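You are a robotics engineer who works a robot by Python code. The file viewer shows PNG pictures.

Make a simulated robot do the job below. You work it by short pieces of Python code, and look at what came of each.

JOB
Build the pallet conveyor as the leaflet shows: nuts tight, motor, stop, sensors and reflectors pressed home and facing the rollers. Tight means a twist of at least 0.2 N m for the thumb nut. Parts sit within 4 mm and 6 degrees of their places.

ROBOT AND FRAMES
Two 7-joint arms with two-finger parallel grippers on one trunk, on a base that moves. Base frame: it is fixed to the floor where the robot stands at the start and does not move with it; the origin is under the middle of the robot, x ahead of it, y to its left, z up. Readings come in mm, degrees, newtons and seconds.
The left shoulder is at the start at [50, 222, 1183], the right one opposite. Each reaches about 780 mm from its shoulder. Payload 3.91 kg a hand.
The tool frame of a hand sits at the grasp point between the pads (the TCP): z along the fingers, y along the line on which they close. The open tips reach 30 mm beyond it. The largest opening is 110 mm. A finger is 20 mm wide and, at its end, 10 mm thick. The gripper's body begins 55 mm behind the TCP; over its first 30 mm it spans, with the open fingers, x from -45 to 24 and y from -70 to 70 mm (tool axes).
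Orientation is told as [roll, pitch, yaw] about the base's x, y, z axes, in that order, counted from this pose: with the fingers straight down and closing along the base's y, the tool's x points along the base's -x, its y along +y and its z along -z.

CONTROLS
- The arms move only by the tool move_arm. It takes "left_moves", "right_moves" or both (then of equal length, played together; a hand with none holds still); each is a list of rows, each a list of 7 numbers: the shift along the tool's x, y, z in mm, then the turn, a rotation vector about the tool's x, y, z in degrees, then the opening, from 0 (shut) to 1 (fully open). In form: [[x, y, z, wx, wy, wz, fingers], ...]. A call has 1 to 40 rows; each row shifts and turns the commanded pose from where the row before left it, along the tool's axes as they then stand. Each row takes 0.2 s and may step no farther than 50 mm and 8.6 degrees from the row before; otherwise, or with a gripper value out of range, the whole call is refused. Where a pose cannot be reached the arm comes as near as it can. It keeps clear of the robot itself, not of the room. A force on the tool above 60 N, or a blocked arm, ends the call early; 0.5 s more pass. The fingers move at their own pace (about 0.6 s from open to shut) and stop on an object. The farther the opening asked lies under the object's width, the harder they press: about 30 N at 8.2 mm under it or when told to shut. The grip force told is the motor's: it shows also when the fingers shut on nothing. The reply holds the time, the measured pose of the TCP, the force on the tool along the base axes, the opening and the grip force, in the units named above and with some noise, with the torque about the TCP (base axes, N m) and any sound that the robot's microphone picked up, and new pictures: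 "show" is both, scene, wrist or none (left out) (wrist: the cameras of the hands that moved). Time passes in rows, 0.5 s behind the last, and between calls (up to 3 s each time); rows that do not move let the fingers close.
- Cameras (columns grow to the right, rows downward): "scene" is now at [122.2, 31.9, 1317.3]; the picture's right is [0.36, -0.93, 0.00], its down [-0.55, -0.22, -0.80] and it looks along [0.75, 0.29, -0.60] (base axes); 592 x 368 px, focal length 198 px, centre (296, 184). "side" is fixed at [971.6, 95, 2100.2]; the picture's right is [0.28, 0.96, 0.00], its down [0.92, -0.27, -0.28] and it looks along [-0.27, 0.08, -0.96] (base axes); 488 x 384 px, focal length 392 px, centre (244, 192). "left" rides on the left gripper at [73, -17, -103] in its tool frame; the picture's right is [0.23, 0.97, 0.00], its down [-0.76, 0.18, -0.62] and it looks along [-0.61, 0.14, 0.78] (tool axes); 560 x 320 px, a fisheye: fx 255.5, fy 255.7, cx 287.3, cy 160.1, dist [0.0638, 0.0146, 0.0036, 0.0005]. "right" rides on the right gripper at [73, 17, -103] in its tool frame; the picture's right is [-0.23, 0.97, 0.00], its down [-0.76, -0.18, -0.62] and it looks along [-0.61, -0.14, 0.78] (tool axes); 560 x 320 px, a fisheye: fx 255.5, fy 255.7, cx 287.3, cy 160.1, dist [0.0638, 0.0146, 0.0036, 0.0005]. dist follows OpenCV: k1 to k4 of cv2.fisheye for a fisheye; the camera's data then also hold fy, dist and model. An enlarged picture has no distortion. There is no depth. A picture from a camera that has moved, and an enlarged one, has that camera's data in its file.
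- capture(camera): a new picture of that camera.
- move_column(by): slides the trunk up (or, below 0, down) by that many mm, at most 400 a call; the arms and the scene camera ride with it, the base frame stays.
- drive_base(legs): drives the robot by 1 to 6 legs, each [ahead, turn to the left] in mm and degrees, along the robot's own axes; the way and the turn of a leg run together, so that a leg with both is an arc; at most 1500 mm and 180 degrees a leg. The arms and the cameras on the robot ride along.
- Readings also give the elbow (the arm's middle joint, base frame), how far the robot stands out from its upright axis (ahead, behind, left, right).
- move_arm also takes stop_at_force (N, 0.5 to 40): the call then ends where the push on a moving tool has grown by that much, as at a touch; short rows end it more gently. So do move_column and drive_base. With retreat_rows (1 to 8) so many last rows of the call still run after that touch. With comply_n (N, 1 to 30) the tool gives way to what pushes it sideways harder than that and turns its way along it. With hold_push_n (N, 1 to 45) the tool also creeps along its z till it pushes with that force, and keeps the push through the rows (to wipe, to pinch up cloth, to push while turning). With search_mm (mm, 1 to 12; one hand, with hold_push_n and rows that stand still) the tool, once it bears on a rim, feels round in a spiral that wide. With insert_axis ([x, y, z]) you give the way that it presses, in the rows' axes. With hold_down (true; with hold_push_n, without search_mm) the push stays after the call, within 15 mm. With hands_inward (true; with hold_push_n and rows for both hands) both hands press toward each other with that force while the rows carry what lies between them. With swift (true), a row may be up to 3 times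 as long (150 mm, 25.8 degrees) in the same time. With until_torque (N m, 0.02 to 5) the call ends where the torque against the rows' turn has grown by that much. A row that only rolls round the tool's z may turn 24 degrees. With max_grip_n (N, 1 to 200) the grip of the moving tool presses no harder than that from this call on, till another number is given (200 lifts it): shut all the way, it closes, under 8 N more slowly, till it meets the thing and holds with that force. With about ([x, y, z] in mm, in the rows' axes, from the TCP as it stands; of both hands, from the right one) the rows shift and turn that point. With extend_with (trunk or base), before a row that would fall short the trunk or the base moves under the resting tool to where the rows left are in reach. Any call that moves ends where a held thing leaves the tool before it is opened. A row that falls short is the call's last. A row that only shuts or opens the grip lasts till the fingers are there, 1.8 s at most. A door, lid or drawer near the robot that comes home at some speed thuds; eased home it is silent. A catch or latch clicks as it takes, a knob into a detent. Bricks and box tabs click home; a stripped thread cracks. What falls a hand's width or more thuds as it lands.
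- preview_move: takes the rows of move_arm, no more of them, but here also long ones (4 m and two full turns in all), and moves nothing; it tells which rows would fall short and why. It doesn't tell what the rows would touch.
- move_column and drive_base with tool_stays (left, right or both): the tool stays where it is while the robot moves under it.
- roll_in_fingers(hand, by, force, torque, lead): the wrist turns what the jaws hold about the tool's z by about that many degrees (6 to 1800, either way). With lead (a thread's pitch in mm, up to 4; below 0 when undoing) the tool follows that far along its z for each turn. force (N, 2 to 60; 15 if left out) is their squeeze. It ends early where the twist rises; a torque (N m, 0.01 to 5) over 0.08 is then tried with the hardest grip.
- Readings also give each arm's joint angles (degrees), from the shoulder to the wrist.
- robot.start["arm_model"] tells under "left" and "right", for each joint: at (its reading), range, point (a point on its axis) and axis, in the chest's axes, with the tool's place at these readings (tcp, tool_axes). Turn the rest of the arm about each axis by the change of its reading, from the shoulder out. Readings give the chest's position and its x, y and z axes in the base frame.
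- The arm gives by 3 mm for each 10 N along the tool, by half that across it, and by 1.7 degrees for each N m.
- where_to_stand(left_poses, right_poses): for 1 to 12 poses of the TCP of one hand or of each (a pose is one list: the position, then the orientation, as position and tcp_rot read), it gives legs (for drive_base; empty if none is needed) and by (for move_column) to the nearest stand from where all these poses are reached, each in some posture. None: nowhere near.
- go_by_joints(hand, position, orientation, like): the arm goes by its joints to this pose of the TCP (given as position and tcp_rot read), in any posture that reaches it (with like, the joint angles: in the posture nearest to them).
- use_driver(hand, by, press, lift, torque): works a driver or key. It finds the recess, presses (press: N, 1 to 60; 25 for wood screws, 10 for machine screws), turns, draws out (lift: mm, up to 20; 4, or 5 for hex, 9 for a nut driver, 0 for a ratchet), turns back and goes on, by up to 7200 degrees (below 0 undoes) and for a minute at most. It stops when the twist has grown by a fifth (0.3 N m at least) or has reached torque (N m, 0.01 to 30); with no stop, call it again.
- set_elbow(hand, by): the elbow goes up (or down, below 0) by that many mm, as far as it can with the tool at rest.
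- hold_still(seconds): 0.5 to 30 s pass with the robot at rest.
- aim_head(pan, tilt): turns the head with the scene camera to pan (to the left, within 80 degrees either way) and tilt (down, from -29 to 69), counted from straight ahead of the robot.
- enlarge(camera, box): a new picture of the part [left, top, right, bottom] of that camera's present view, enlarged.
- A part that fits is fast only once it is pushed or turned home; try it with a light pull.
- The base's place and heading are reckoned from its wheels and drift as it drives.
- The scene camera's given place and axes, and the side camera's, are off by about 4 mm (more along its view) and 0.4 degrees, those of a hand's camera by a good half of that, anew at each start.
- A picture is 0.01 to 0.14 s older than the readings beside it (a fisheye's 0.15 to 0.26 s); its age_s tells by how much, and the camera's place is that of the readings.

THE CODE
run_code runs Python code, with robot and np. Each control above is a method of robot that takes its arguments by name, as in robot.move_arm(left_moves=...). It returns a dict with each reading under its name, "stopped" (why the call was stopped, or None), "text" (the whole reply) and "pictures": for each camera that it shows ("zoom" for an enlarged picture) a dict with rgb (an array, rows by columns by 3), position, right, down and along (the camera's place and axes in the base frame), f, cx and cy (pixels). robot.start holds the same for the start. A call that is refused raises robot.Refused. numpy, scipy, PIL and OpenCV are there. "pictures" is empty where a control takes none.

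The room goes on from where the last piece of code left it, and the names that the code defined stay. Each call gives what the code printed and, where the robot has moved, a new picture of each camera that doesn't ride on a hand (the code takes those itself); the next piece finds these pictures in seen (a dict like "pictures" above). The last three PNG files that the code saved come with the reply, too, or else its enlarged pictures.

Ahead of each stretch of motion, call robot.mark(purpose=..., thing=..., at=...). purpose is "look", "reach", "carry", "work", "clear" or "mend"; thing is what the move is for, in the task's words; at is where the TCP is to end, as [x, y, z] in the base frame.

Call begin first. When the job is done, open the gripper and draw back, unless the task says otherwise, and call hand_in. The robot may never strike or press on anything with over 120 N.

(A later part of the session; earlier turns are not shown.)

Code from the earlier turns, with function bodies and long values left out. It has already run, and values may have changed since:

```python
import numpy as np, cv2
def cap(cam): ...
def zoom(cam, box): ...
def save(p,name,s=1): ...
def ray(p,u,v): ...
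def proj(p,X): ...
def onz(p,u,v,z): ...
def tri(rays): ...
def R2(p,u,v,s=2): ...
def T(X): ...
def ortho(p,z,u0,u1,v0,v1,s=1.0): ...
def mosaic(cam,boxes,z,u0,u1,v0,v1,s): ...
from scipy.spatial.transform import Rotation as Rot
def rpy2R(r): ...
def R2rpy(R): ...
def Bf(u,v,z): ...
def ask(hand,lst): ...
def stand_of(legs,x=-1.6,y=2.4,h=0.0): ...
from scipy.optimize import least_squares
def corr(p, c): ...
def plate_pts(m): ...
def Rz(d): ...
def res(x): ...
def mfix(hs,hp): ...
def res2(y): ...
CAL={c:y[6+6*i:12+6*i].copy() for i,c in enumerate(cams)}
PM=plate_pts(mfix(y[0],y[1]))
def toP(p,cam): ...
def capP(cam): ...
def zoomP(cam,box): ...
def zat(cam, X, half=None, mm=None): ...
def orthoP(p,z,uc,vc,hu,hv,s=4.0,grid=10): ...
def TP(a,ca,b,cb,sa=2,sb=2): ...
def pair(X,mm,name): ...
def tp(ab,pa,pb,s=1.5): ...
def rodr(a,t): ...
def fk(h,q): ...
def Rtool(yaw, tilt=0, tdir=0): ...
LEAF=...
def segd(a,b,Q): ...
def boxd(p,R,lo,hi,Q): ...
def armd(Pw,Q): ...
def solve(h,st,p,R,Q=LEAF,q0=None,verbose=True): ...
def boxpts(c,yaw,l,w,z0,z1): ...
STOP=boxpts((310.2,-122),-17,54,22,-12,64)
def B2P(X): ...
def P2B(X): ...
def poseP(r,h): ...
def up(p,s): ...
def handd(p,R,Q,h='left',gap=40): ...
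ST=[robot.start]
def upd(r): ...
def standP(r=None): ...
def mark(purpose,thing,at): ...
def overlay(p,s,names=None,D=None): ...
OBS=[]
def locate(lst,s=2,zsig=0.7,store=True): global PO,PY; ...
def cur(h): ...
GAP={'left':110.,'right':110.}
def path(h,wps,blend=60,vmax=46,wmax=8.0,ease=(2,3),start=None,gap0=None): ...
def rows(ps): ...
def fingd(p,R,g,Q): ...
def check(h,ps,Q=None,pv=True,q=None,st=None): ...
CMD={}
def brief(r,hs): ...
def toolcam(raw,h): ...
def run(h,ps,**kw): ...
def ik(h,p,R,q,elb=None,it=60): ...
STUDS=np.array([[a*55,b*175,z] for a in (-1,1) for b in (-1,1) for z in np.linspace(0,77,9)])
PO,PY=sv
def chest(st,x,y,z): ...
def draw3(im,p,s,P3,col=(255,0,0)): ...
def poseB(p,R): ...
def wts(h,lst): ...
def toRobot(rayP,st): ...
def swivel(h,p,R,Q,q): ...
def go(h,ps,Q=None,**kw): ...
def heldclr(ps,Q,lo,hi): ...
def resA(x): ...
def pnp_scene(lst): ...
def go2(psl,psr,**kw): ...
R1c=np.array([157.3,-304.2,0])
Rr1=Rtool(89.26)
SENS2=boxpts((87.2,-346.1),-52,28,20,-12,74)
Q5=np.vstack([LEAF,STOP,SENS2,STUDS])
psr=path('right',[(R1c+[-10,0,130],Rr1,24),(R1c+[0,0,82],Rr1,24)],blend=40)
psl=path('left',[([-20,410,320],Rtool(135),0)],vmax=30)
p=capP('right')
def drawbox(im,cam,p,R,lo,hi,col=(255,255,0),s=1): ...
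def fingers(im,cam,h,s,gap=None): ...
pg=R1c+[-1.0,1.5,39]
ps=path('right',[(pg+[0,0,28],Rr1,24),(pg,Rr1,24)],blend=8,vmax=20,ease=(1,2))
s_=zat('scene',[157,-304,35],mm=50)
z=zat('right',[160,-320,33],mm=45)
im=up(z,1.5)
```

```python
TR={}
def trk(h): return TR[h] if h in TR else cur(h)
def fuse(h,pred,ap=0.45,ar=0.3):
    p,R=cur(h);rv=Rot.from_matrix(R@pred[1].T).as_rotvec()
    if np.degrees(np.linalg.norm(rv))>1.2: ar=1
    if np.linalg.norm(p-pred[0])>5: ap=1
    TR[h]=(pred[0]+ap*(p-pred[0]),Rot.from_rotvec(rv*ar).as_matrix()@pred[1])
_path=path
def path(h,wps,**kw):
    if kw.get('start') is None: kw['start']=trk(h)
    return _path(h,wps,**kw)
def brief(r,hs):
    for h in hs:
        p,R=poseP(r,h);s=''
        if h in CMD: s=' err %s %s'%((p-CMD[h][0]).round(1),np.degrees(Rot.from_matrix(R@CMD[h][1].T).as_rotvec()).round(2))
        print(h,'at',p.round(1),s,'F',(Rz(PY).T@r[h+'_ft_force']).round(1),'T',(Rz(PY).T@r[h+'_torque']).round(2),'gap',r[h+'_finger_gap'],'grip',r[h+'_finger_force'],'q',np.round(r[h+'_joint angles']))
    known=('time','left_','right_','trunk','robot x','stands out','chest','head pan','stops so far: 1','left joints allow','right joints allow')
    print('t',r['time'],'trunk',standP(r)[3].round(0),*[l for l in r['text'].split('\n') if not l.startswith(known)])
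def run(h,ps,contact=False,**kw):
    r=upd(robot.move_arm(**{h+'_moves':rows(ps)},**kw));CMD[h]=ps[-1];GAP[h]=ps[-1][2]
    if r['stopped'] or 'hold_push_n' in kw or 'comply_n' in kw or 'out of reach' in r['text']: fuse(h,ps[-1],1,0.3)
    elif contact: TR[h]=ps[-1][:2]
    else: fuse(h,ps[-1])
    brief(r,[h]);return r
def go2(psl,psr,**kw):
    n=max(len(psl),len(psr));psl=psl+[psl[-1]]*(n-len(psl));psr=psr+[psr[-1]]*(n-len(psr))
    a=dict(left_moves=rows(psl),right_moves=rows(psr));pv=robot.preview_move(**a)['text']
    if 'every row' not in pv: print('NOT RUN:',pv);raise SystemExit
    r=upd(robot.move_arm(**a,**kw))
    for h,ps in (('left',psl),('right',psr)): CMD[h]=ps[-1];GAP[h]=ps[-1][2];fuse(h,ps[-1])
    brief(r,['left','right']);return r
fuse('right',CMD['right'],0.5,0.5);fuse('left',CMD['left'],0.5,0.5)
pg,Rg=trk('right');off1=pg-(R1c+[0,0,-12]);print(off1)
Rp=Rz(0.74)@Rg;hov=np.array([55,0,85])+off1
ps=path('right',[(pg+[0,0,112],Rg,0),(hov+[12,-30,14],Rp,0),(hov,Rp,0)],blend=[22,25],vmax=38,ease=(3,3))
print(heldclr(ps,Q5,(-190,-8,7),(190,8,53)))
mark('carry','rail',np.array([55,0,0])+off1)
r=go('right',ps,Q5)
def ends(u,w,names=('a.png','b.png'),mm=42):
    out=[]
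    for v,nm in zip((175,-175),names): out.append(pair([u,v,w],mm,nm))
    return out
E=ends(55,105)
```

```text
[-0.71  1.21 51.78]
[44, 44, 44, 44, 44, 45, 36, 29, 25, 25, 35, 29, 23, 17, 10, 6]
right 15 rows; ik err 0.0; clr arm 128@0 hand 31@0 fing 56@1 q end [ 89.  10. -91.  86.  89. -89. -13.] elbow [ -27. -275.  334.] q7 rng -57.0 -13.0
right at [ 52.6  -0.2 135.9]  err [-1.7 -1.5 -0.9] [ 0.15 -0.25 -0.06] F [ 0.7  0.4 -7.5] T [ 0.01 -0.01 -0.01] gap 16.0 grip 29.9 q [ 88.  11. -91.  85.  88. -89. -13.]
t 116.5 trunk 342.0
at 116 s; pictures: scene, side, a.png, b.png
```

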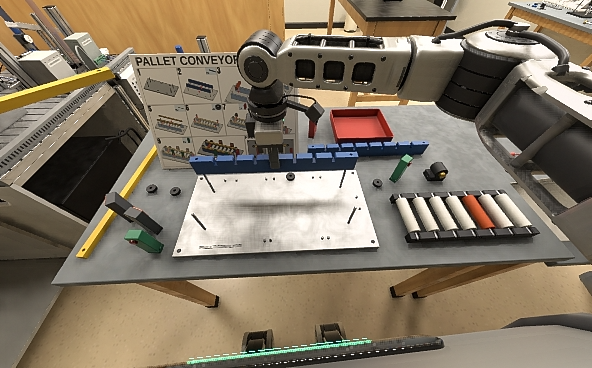

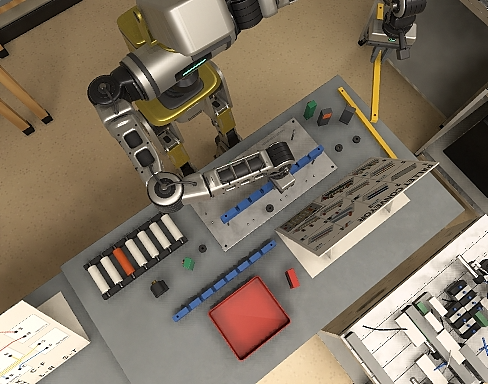

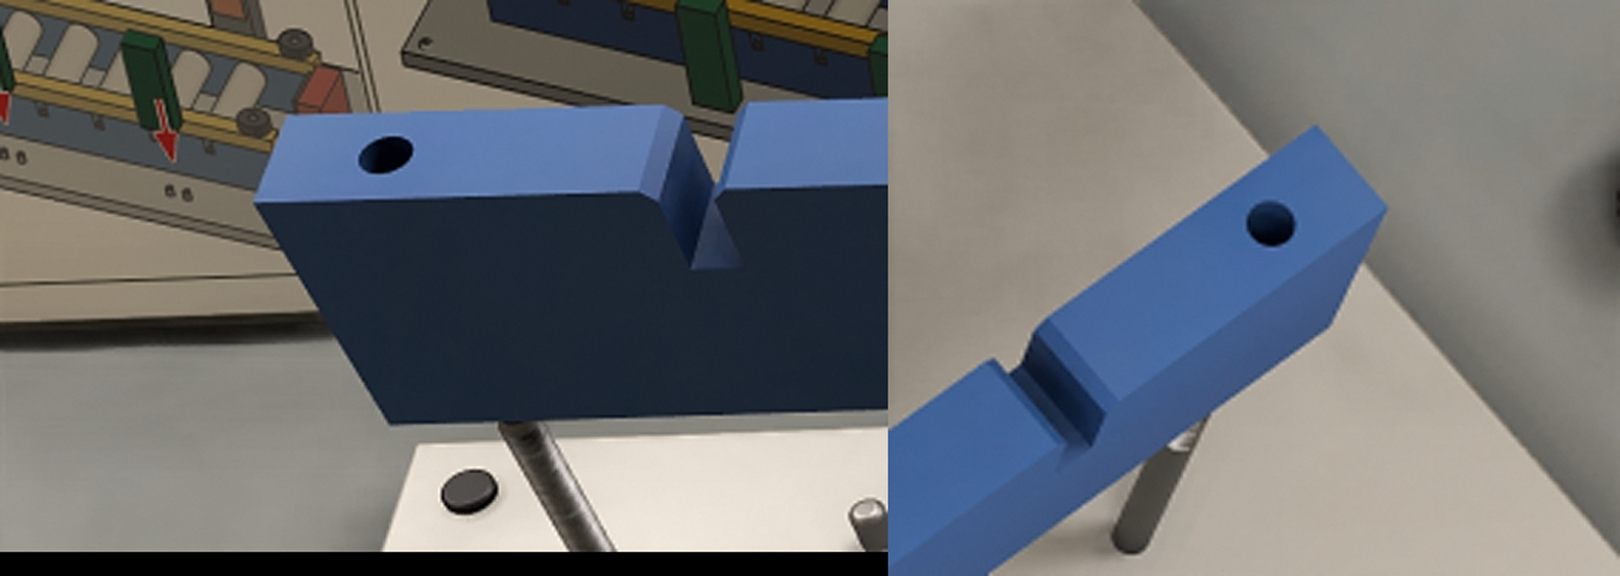

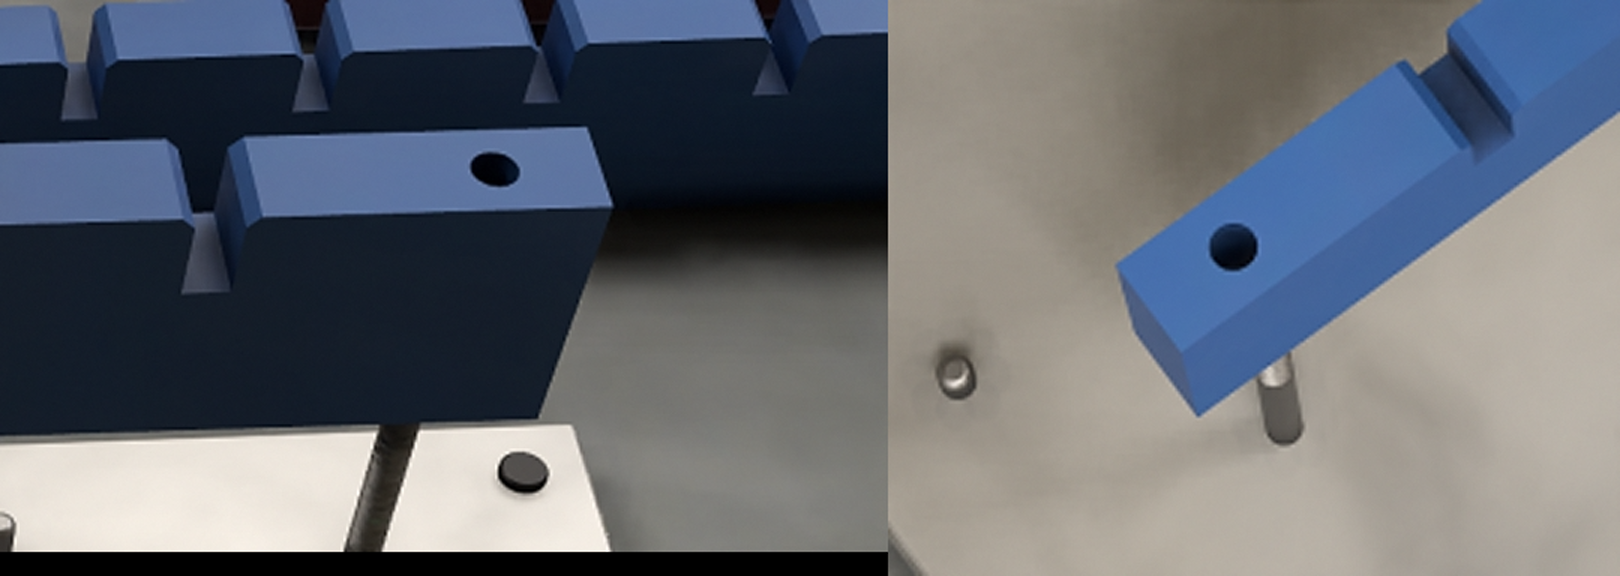

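```python
def blob(p,X,rad_mm=9):
    q=proj(p,X);sc=p['f']/((np.array(X)-p['position'])@p['along']);R=int(rad_mm*sc)
    g=p['rgb'].astype(float).max(2);x0=max(0,int(q[0])-R);y0=max(0,int(q[1])-R);sub=g[y0:int(q[1])+R,x0:int(q[0])+R]
    bg=np.percentile(sub,65);dk=np.percentile(sub,3);m=(sub<dk+0.62*(bg-dk)).astype(np.uint8)
    n,lab,stt,cen=cv2.connectedComponentsWithStats(m);best=None
    for i in range(1,n):
        x,y,w,h,a=stt[i]
        if x==0 or y==0 or x+w>=sub.shape[1] or y+h>=sub.shape[0] or a<(2*sc)**2: continue
        d=np.hypot(cen[i][0]+x0-q[0],cen[i][1]+y0-q[1])
        if best is None or d<best[0]: best=(d,i)
    if best is None: return None
    pts_=np.argwhere(lab==best[1])[:,::-1].astype(np.int32);M=cv2.moments(cv2.convexHull(pts_))
    return np.array([M['m10']/M['m00']+x0+.5,M['m01']/M['m00']+y0+.5])
def holes(E,u,w):
    out=[]
    for (a,b),v in zip(E,(175,-175)):
        qa=blob(a,[u,v,w]);qb=blob(b,[u,v,w])
        print(' px',None if qa is None else qa*1.5,None if qb is None else (qb+[592,0])*1.5)
        X,e=tri([ray(a,*qa),ray(b,*qb)]);out.append(X);print('hole',X,round(e[0],2))
    return out
H=holes(E,54,129)
print('bolt L',onz(E[0][0],*blob(E[0][0],PM['bFL']),1),'bolt R',onz(E[1][0],*blob(E[1][0],PM['bFR']),1))
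print('stud base L side',onz(E[0][1],1129/1.5-592,537/1.5,0),'R',onz(E[1][1],1284/1.5-592,427/1.5,0),'pin',onz(E[1][1],955/1.5-592,371/1.5,7.2))
print('bottom corners',onz(E[0][0],388/1.5,423/1.5,H[0][2]-45),onz(E[1][0],539/1.5,418/1.5,H[1][2]-45),onz(E[0][1],1329/1.5-592,327/1.5,H[0][2]-45),onz(E[1][1],1198/1.5-592,416/1.5,H[1][2]-45))
```

```text
px [386.15 155.25] [1271.   224.6]
hole [ 54.95 173.13 129.53] 0.19
 px [494.94 169.58] [1233.45  247.57]
hole [  53.84 -177.14  128.34] 0.14
bolt L [104.78 221.98   1.  ] bolt R [ 104.73 -221.92    1.  ]
stud base L side [ 54.47 175.36   0.  ] R [  54.81 -174.93    0.  ] pin [  17.76 -211.84    7.2 ]
bottom corners [ 47.71 188.46  84.53] [  46.19 -192.34   83.34] [ 62.91 188.39  84.53] [  61.76 -191.74   83.34]
at 116 s; pictures: none, as the robot has not moved
```

```python
p0,Rc=trk('right');Rn_=Rz(0.18)@Rc
p1=p0+[0.35,2.0,-3];p2=p1+[0,0,-83]
ps=[(p0,Rc,0),(p1,Rn_,0)]+[(p1+[0,0,-d],Rn_,0) for d in (3,6,9,12,17,25,35,45,55,65,72,77,80,82,84)]
mark('work','rail',p2)
r=run('right',ps,stop_at_force=10)
```

```text
right at [54.2  1.8 52. ]  err [ 0.3 -0.8  2.6] [-0.19 -0.08 -0.22] F [-3.3 -1.3  1.3] T [-0.21  0.08  0.02] gap 16.0 grip 30.0 q [ 80.   9. -96.  80.  81. -81. -15.]
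t 120.9 trunk 345.0
at 121 s; pictures: scene, side
```

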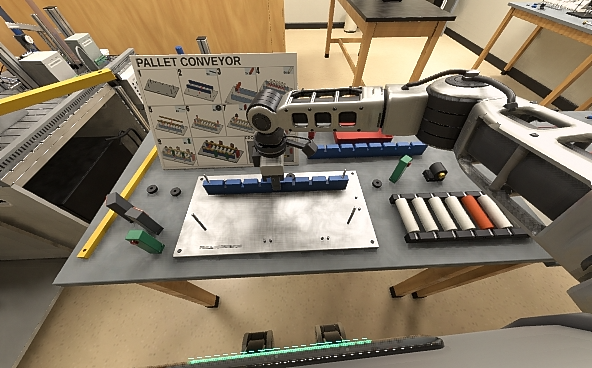

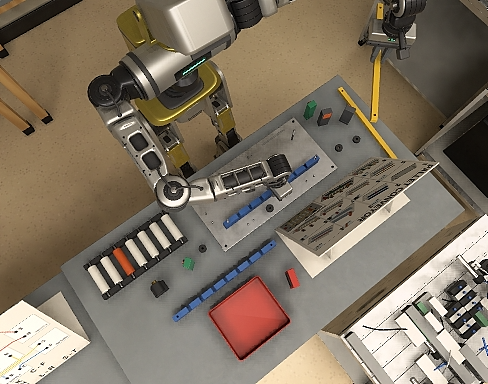

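```python
TR['right']=CMD['right'][:2];p0,Rc=trk('right')
R2c=np.array([191.9,-284.3,0]);Rr2=Rtool(90.23);pg=R2c+[-0.7,1.5,39.5]
ps=[(p0,Rc,0),(p0,Rc,32)]+path('right',[(p0+[0,0,75],Rc,32),(pg+[-10,10,85],Rr2,32),(pg,Rr2,32)],blend=[30,35],gap0=32,ease=(1,4))[1:]
mark('reach','rail',pg)
r=go('right',ps+[(pg,Rr2,0)],Q5)
pg,Rg=trk('right');off2=pg-(R2c+[0,0,-12]);print(off2)
assert 14<r['right_finger_gap']<18
Rp=Rz(-0.23)@Rg;hov=np.array([-55,0,85])+off2+[0.5,1.5,0]
ps=path('right',[(pg+[-4,0,114],Rg,0),(hov+[25,-28,14],Rp,0),(hov,Rp,0)],blend=[25,25],vmax=38,ease=(3,3))
print(heldclr(ps,Q5,(-190,-8,7),(190,8,53)))
mark('carry','rail',np.array([-55,0,0])+off2)
r=go('right',ps,Q5)
E=ends(-55,105);H=holes(E,-55,129)
```

```text
right 15 rows; ik err 0.0; clr arm 129@13 hand 52@13 fing 47@6 q end [ 79.  34. -93.  59.  87. -77. -63.] elbow [ -67. -395.  294.] q7 rng -63.0 -13.0
right at [ 192.4 -281.1   40.9]  err [1.2 1.7 1.4] [-0.2  -0.1  -0.01] F [-0.7  0.1  0.1] T [-0.   -0.05  0.06] gap 16.0 grip 30.3 q [ 79.  33. -92.  57.  87. -78. -64.]
t 125.3 trunk 345.0
[-0.15  2.28 52.11]
[28, 28, 28, 28, 30, 37, 45, 29, 26, 26, 22, 29, 48, 35, 19, 10, 7]
right 16 rows; ik err 0.0; clr arm 137@0 hand 57@0 fing 49@8 q end [ 88.  12. -92. 109.  87. -89.   9.] elbow [ -28. -283.  334.] q7 rng -62.0 9.0
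right at [-56.2   3.2 137.6]  err [-1.6 -0.6  0.4] [-0.14 -0.07  0.13] F [ 0.1 -0.6 -6.6] T [-0.   -0.01 -0.02] gap 16.0 grip 30.0 q [ 88.  12. -91. 108.  88. -89.   8.]
t 128.9 trunk 342.0
 px [339.64 175.97] [1295.89  207.08]
hole [-54.25 177.68 129.11] 0.19
 px [473.59 176.41] None
Traceback (most recent call last):
  File "code80", line 14, in <module>
    E=ends(-55,105);H=holes(E,-55,129)
                      ~~~~~^^^^^^^^^^^
  File "code78", line 20, in holes
    X,e=tri([ray(a,*qa),ray(b,*qb)]);out.append(X);print('hole',X,round(e[0],2))
                        ~~~^^^^^^^
TypeError: Value after * must be an iterable, not NoneType
at 129 s; pictures: scene, side, a.png, b.png
```

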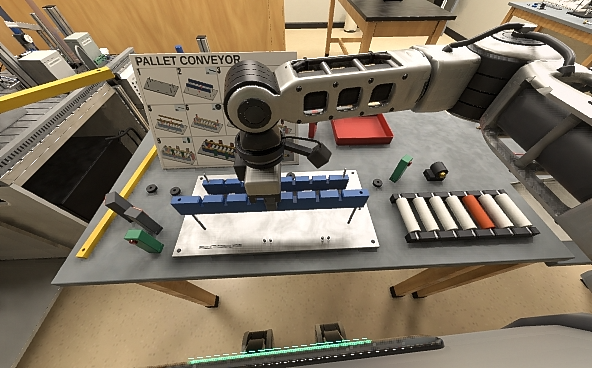

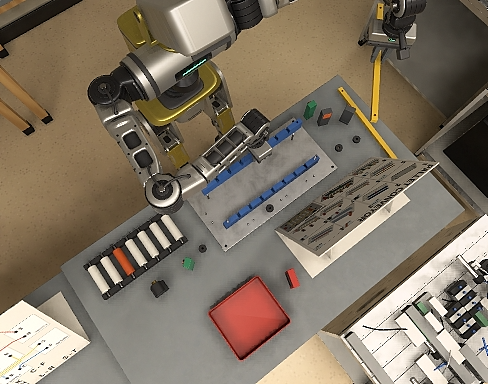

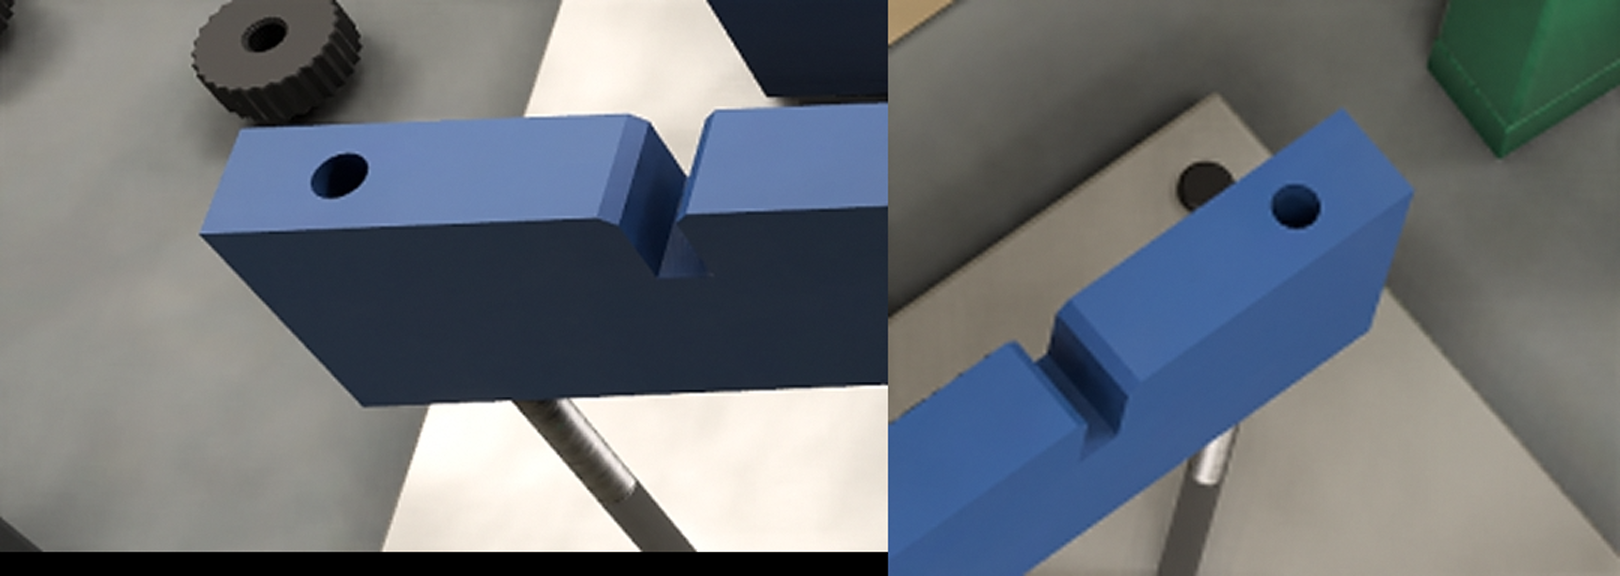

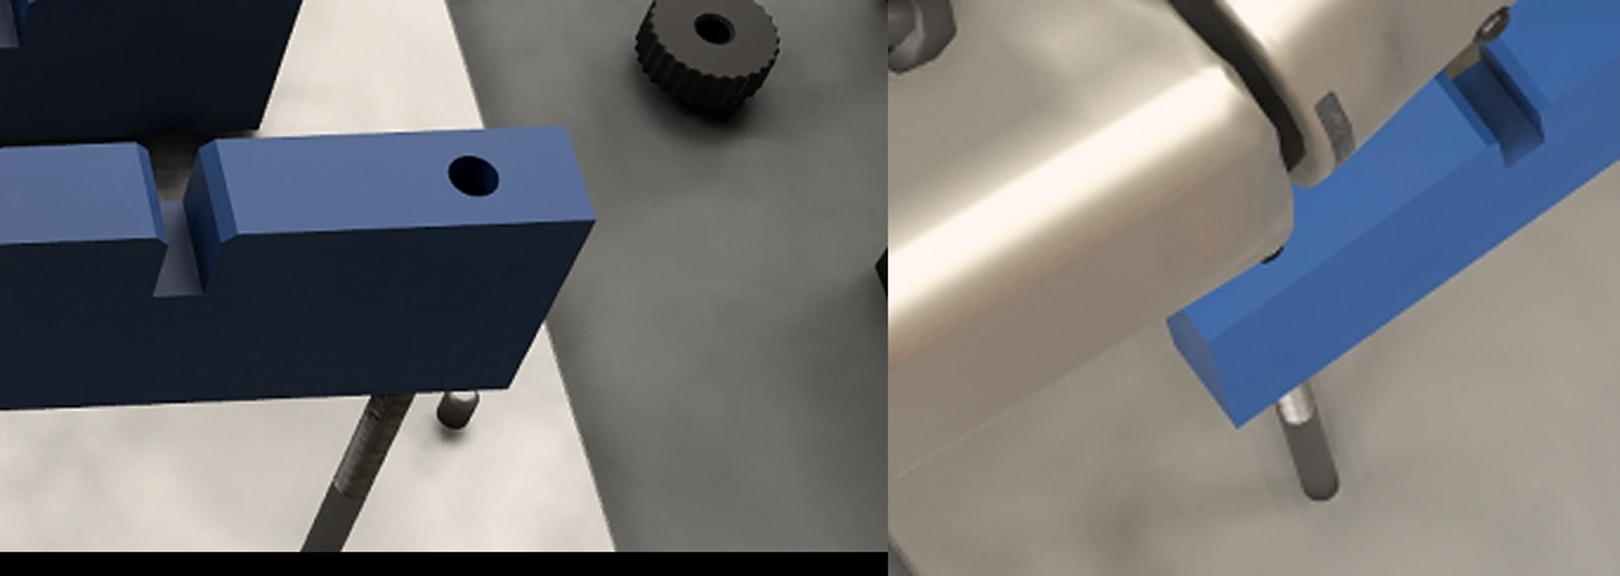

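```python
HL=np.array([-54.25,177.68,129.11])
c,e=tp(E[1],(567,127),(1208,341));print('far right top',c,e)
HR=onz(E[1][0],473.59/1.5,176.41/1.5,c[2]);print(HR,np.linalg.norm(HR-HL))
print('bottoms',onz(E[0][0],362/1.5,407/1.5,HL[2]-45),onz(E[1][0],509/1.5,388/1.5,HR[2]-45),onz(E[0][1],1370/1.5-592,331/1.5,HL[2]-45),onz(E[1][1],1238/1.5-592,429/1.5,HR[2]-45))
print('refs',onz(E[0][0],*blob(E[0][0],PM['nutL1'],6),2.3),onz(E[1][1],1322/1.5-592,483/1.5,0),onz(E[1][0],713/1.5,29/1.5,2.3))
```

```text
far right top [ -46.24 -187.7   129.62] 0.4
[ -54.19 -172.91  129.62] 350.58709423485925
bottoms [-62.25 192.59  84.11] [ -61.9  -188.16   84.62] [-46.35 192.83  84.11] [ -45.8  -187.54   84.62]
refs [ 64.62 285.48   2.3 ] [ -55.11 -174.61    0.  ] [  66.66 -285.47    2.3 ]
at 129 s; pictures: none, as the robot has not moved
```

```python
p0,Rc=trk('right')
p1=p0+[-1.0,-2.4,-3];p2=p1+[0,0,-82]
ps=[(p0,Rc,0),(p1,Rc,0)]+[(p1+[0,0,-d],Rc,0) for d in (3,6,9,12,17,25,35,45,55,65,72,77,80,82,83.5)]
mark('work','rail',p2)
r=run('right',ps,stop_at_force=10,contact=True)
s_=zat('scene',[0,0,30],mm=150);save(s_,'a.png',2)
```

```text
right at [-56.4   2.2  52.4]  err [-0.1  1.1  1.5] [-0.1  -0.05  0.09] F [-1.2  0.3 -1.9] T [ 0.01 -0.   -0.07] gap 16.0 grip 30.4 q [ 80.  12. -99. 105.  77. -82.   7.]
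t 133.4 trunk 343.0
at 133 s; pictures: scene, side, a.png
```

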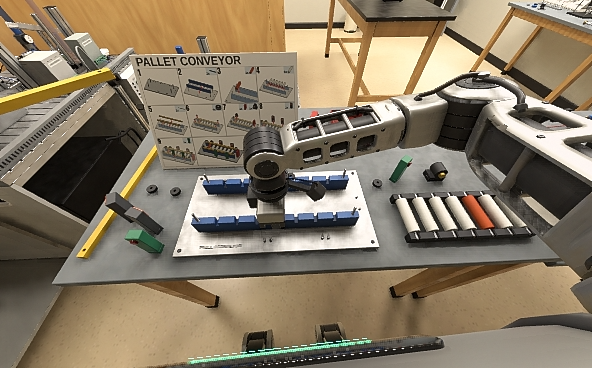

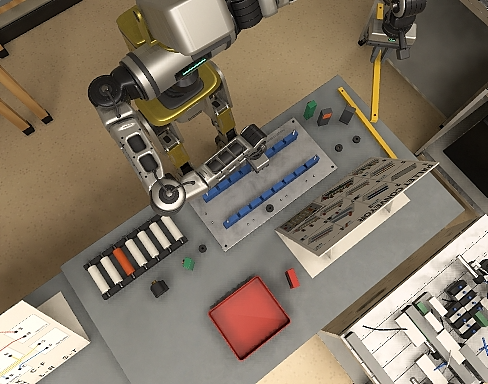

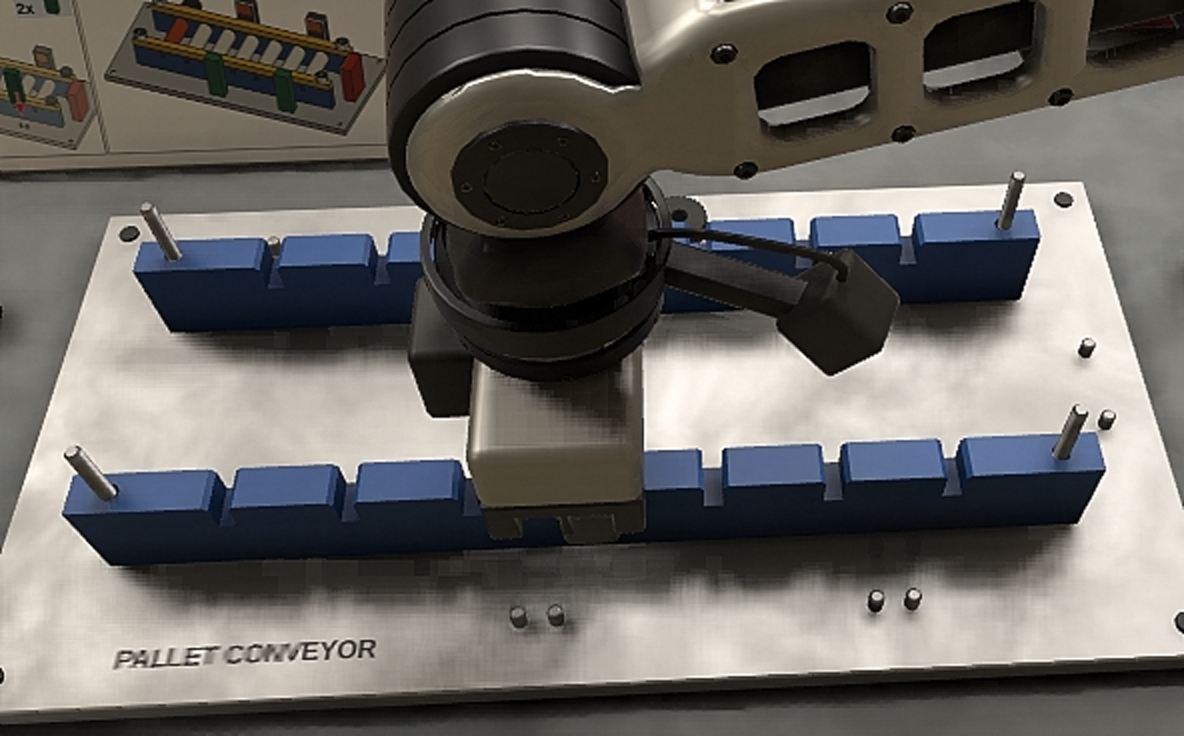

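```python
p0,Rc=trk('right')
Rro=Rtool(0);RO=lambda i: np.array([-44.3,-324.9-45.0*i,7.7])
ph=RO(4)+[0,0,62]
ps=[(p0,Rc,0),(p0,Rc,34)]+path('right',[(p0+[0,0,80],Rc,34),(ph+[0,25,50],Rro,34),(ph,Rro,34)],blend=[35,35],gap0=34,ease=(1,3))[1:]
mark('reach','orange roller',RO(4)+[0,0,19.5])
r=go('right',ps,Q5)
def drawcyl(im,cam,c,s,L=46,rad=13,col=(255,255,0)):
    t=np.linspace(0,2*np.pi,40)
    for e,rr in ((-L,rad),(L,rad),(-63,2.5),(63,2.5)):
        q=proj(cam,np.array(c)+np.stack([np.full_like(t,e),rr*np.cos(t),rr*np.sin(t)],1))*s
        cv2.polylines(im,[np.round((q-.5)*8).astype(np.int32)],False,col,1,cv2.LINE_AA,3)
z=zat('right',RO(4)+[-10,0,0],mm=70);im=up(z,1.5);drawcyl(im,z,RO(4),1.5);fingers(im,z,'right',1.5);save(im,'a.png')
s_=zat('scene',RO(4)+[0,0,20],mm=65);im=up(s_,1.6);fingers(im,s_,'right',1.6);drawcyl(im,s_,RO(4),1.6);save(im,'b.png')
```

```text
right 17 rows; ik err 0.0; clr arm 142@0 hand 101@0 fing 24@7 q end [ 82.  95. -98. 106.  86. -74.  14.] elbow [-318. -552.  341.] q7 rng 9.0 26.0
right at [ -45.4 -505.2   68.6]  err [-1.1 -0.3 -1.1] [-0.1  -0.2  -0.08] F [-0.2  1.3  0.6] T [-0.01  0.02 -0.03] gap 34.1 grip 0.0 q [ 76.  94. -93. 105.  86. -73.  14.]
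t 138.0 trunk 343.0
at 138 s; pictures: scene, side, a.png, b.png
```

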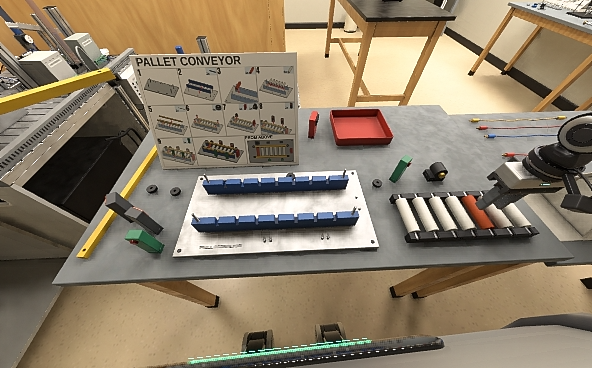

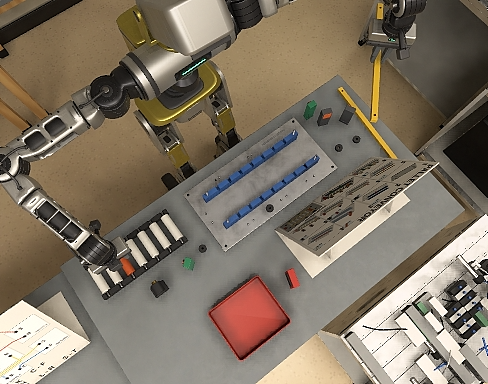

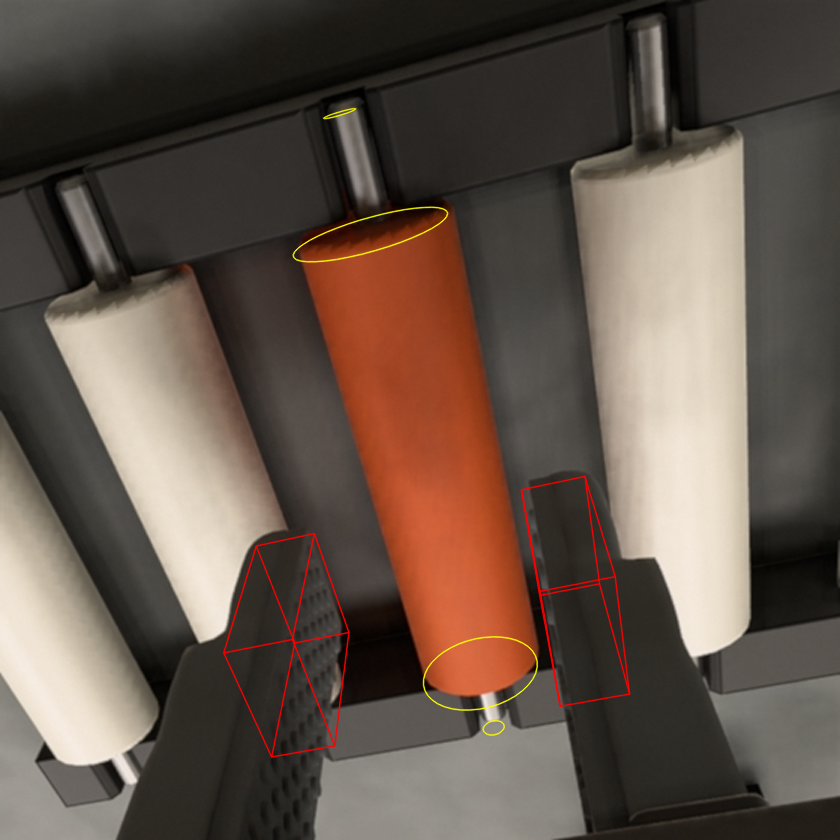

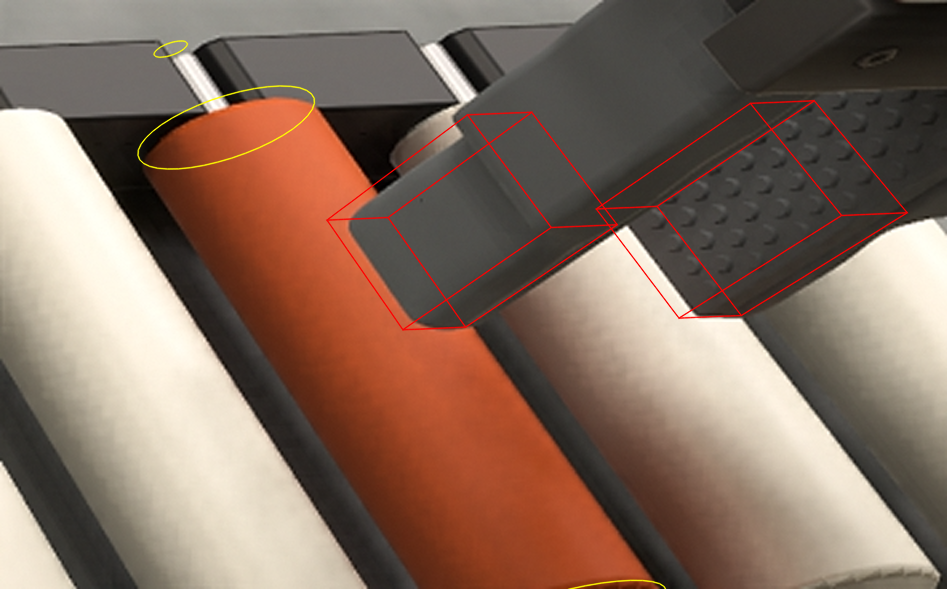

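```python
pg=RO(4)+[-1.2,1.0,19.5]
ps=path('right',[(pg,Rro,34)],vmax=22,ease=(1,2))
r=go('right',ps+[(pg,Rro,0)])
assert 23<r['right_finger_gap']<28
pg,Rg=trk('right');print(pg)
hov=np.array([-0.8,135.8,83])
ps=path('right',[(pg+[0,0,92],Rg,0),(hov+[0,-10,34],Rro,0),(hov,Rro,0)],blend=[40,22],ease=(2,3))
print(heldclr(ps,np.vstack([STUDS,SENS2]),(-63,-3,17),(63,3,23)))
mark('carry','orange roller',[0,135,51])
r=go('right',ps,Q5)
def rollview(v,w):
    c=np.array([0,v,w])
    z=zat('right',c+[-10,0,-10],mm=70);im=up(z,1.5);drawcyl(im,z,c,1.5,L=44)
    for u in (-55,55):
        for a,b in ((3.5,38),(-38,-3.5)): drawbox(im,z,np.array([u,v,0.]),np.eye(3),(-8,a,45),(8,b,45),(0,255,0),1.5)
    save(im,'a.png')
    A=pair(c+[0,0,-10],70,'b.png');return z,A
z,A=rollview(135,63.5)
```

```text
right at [ -46.8 -504.1   27.7]  err [-1.3 -0.2  0.5] [-0.1  -0.2  -0.08] F [-1.2  1.3 -0.6] T [ 0.01 -0.02  0.01] gap 24.6 grip 30.3 q [ 72.  91. -96. 103.  84. -66.  15.]
t 139.6 trunk 343.0
[ -46.1  -503.99   27.4 ]
[155, 155, 155, 143, 107, 76, 50, 52, 81, 49, 18, 42, 84, 128, 173, 129, 85, 52, 39, 36]
right 19 rows; ik err 0.0; clr arm 153@18 hand 65@18 fing 25@9 q end [ 79. -15. -91.  67.  79. -88.  84.] elbow [ -50. -148.  288.] q7 rng 14.0 90.0
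right at [  2.2 135.7  83.7]  err [ 3.  -0.1  0.7] [-0.   -0.1  -0.28] F [0.2 0.9 0. ] T [-0.02  0.02 -0.02] gap 24.6 grip 30.2 q [ 81. -15. -93.  65.  83. -85.  83.]
t 143.9 trunk 343.0
at 144 s; pictures: scene, side, a.png, b.png
```

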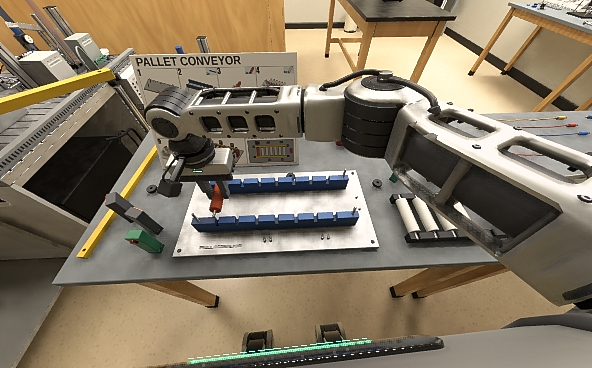

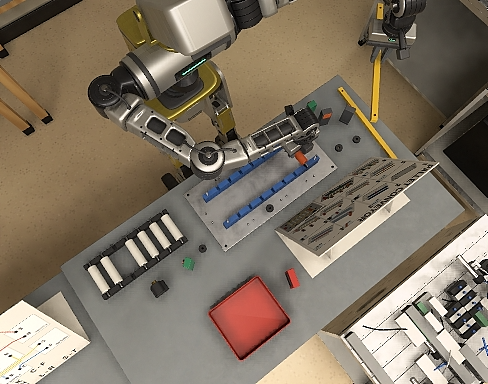

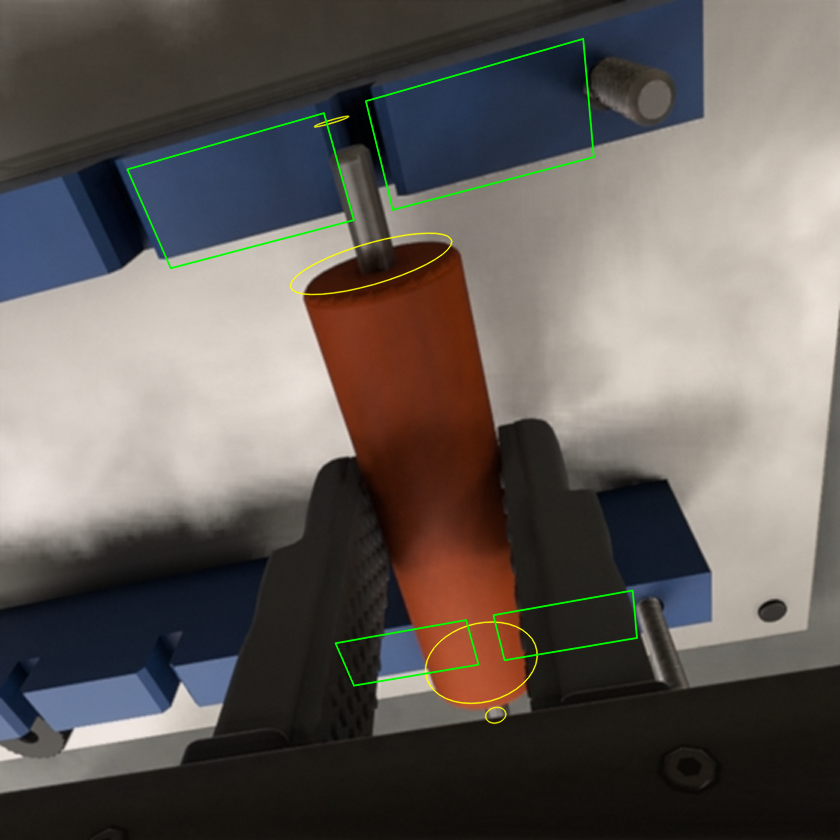

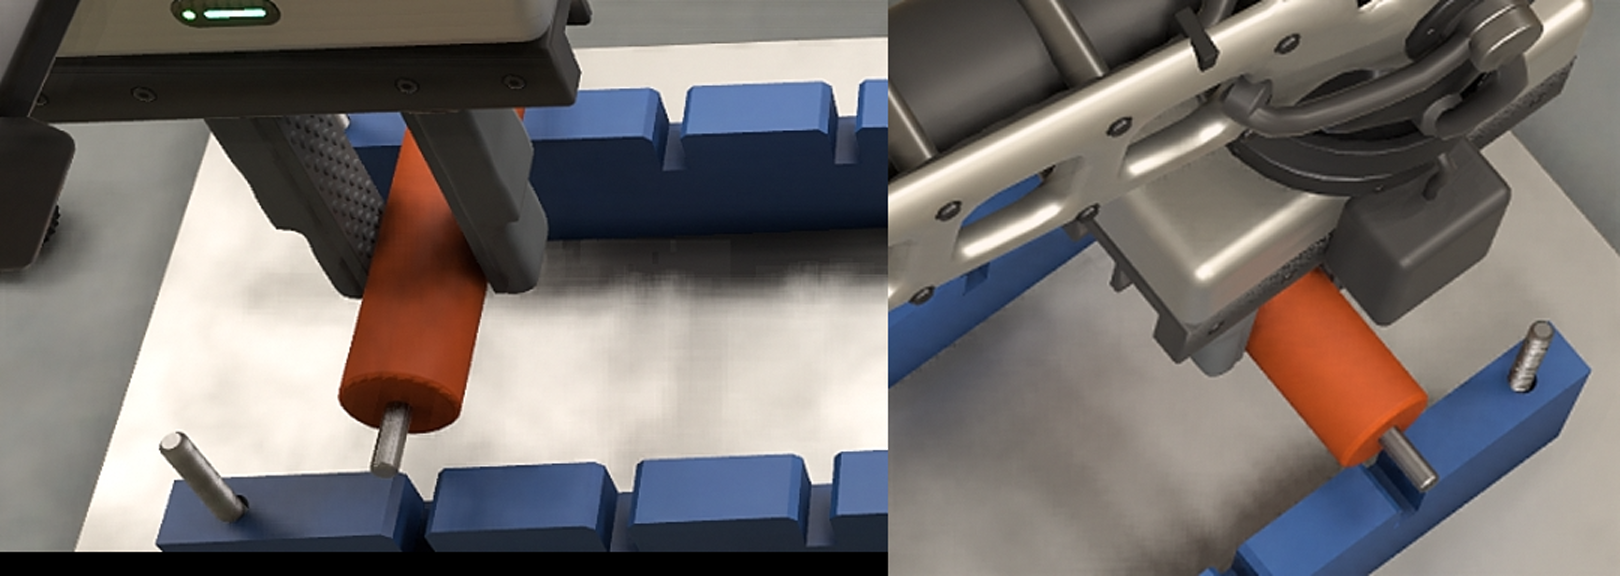

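```python
w=cur('right')[0][2]-19.8
print(w,'near end',onz(A[0],386/1.5,469/1.5,w),'far end',onz(A[1],1429/1.5-592,482/1.5,w),'hand cam near end',onz(z,350/1.5,152/1.5,w),'stud in hand cam',onz(z,654/1.5,100/1.5,76.4),'bolt',onz(z,772/1.5,610/1.5,1))
print('tri near end',tri([ray(A[0],386/1.5,469/1.5),ray(z,350/1.5,152/1.5)]))
print('body near face',onz(A[0],400/1.5,403/1.5,w),'far face',onz(A[1],1385/1.5-592,432/1.5,w))
print('slot near',onz(A[0],408/1.5,472/1.5,45),onz(A[0],438/1.5,470/1.5,45),'stud tops',onz(A[0],173/1.5,441/1.5,76.4),onz(A[1],1541/1.5-592,329/1.5,76.4))
```

```text
63.85084819261586 near end [-56.77 134.13  63.85] far end [ 65.67 134.61  63.85] hand cam near end [-58.93 136.45  63.85] stud in hand cam [-57.   176.29  76.4 ] bolt [102.97 223.17   1.  ]
tri near end (array([-57.61, 135.35,  62.95]), [1.5461559410161176, 1.5461559410161272])
body near face [-40.33 134.39  63.85] far face [ 49.73 134.29  63.85]
slot near [-47.24 137.25  45.  ] [-47.05 130.54  45.  ] stud tops [-54.92 175.05  76.4 ] [ 54.32 175.53  76.4 ]
at 144 s; pictures: none, as the robot has not moved
```

```python
p0,Rc=trk('right');m=cur('right')[0];print(p0,m)
p1=p0+[-4.3,0.3,-2]
ps=[(p0,Rc,0),(p1,Rro,0)]+[(p1+[0,0,-d],Rro,0) for d in (4,9,14,19,24,28,31)]
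mark('work','orange roller',[0,135,51])
r=run('right',ps,stop_at_force=5,contact=True)
z,A=rollview(135,31.8)
```

```text
[  0.56 135.75  83.29] [  2.22 135.69  83.65]
right at [ -1.8 137.2  55.1]  err [1.9 1.1 4.8] [-0.   -0.3  -0.08] F [-0.  -0.9  1. ] T [-0.04 -0.06  0.04] gap 24.6 grip 30.3 q [ 79. -15. -96.  64.  82. -82.  83.]
t 146.1 trunk 342.0 stopped in row 8 (right hand): the force on the tool changed by as much as was asked; the commanded pose now lies on the row's line, as far along as the tool got
at 146 s; pictures: scene, side, a.png, b.png
```

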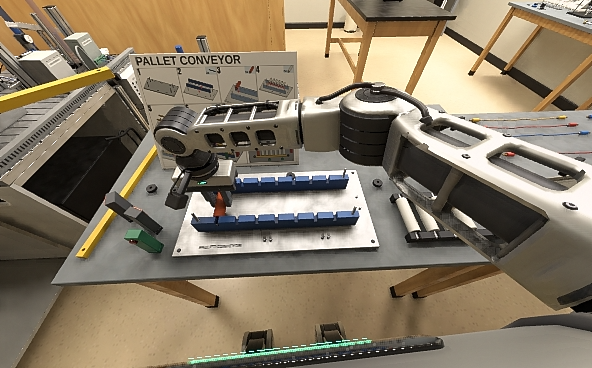

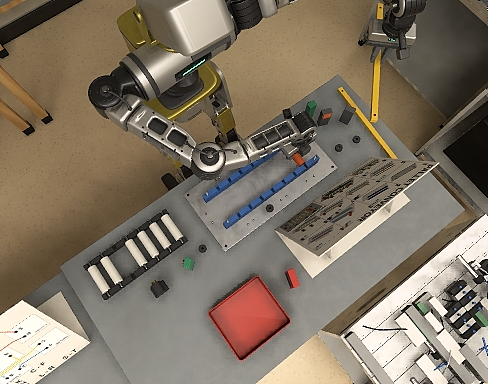

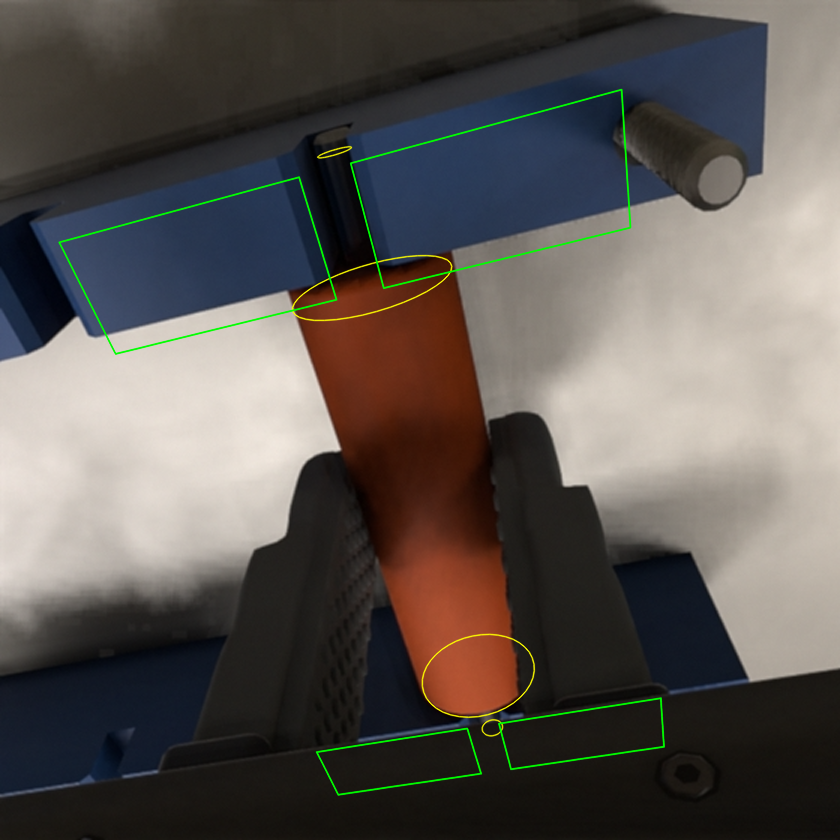

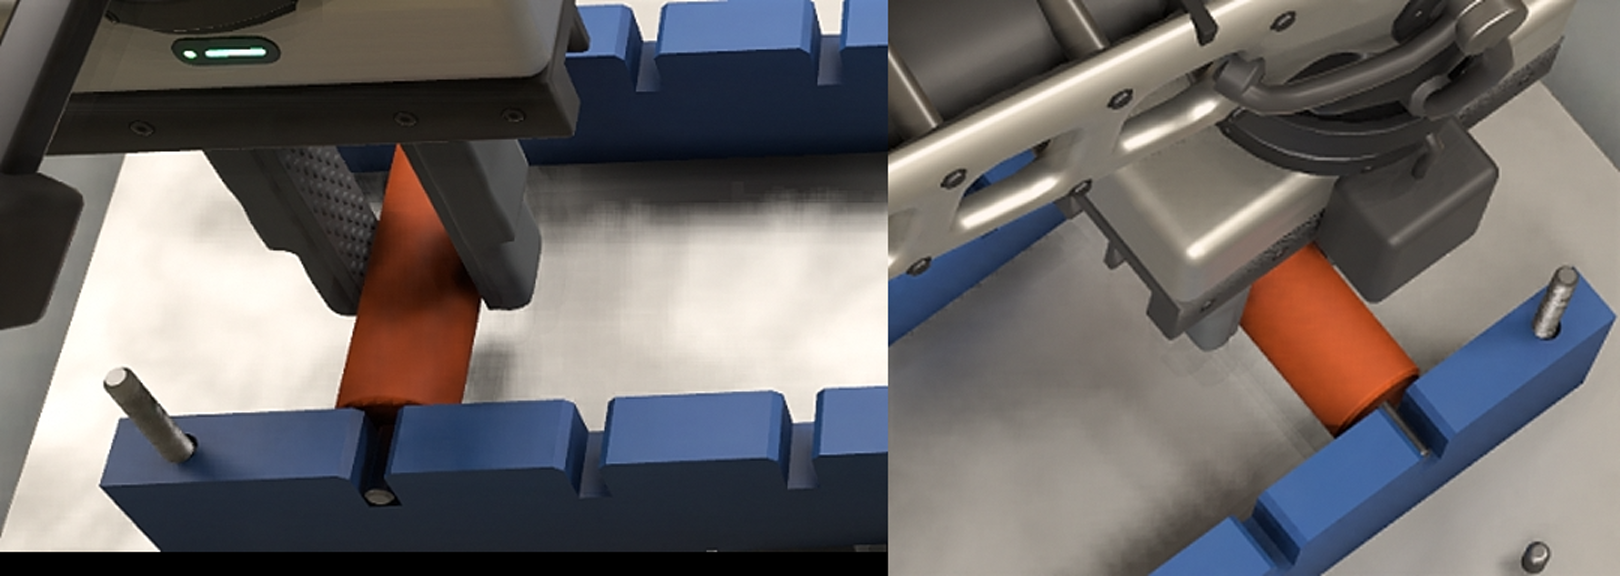

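```python
def onu(p,u,v,uu):
    o,d=ray(p,u,v);return o+d*(uu-o[0])/d[0]
print('floor at outer face',onu(A[0],384/1.5,505/1.5,-63.1),onu(A[0],594/1.5,496/1.5,-63.1),'top edge',onu(A[0],500/1.5,471/1.5,-63.1),'axle end',onu(A[0],378/1.5,497/1.5,-61.3))
print('far axle end',onu(A[1],1425/1.5-592,453/1.5,61.5),'far floor (next slot)',onu(A[1],1293/1.5-592,561/1.5,63))
B=pair([-60,135,36],22,'a.png');B=pair([58,135,36],22,'b.png')
```

```text
floor at outer face [-63.1  134.74  31.15] [-63.1   89.79  31.09] top edge [-63.1  106.36  44.5 ] axle end [-61.3  136.27  31.47]
far axle end [ 61.5  135.09  37.8 ] far floor (next slot) [63.   94.17 33.83]
at 146 s; pictures: a.png, b.png
```

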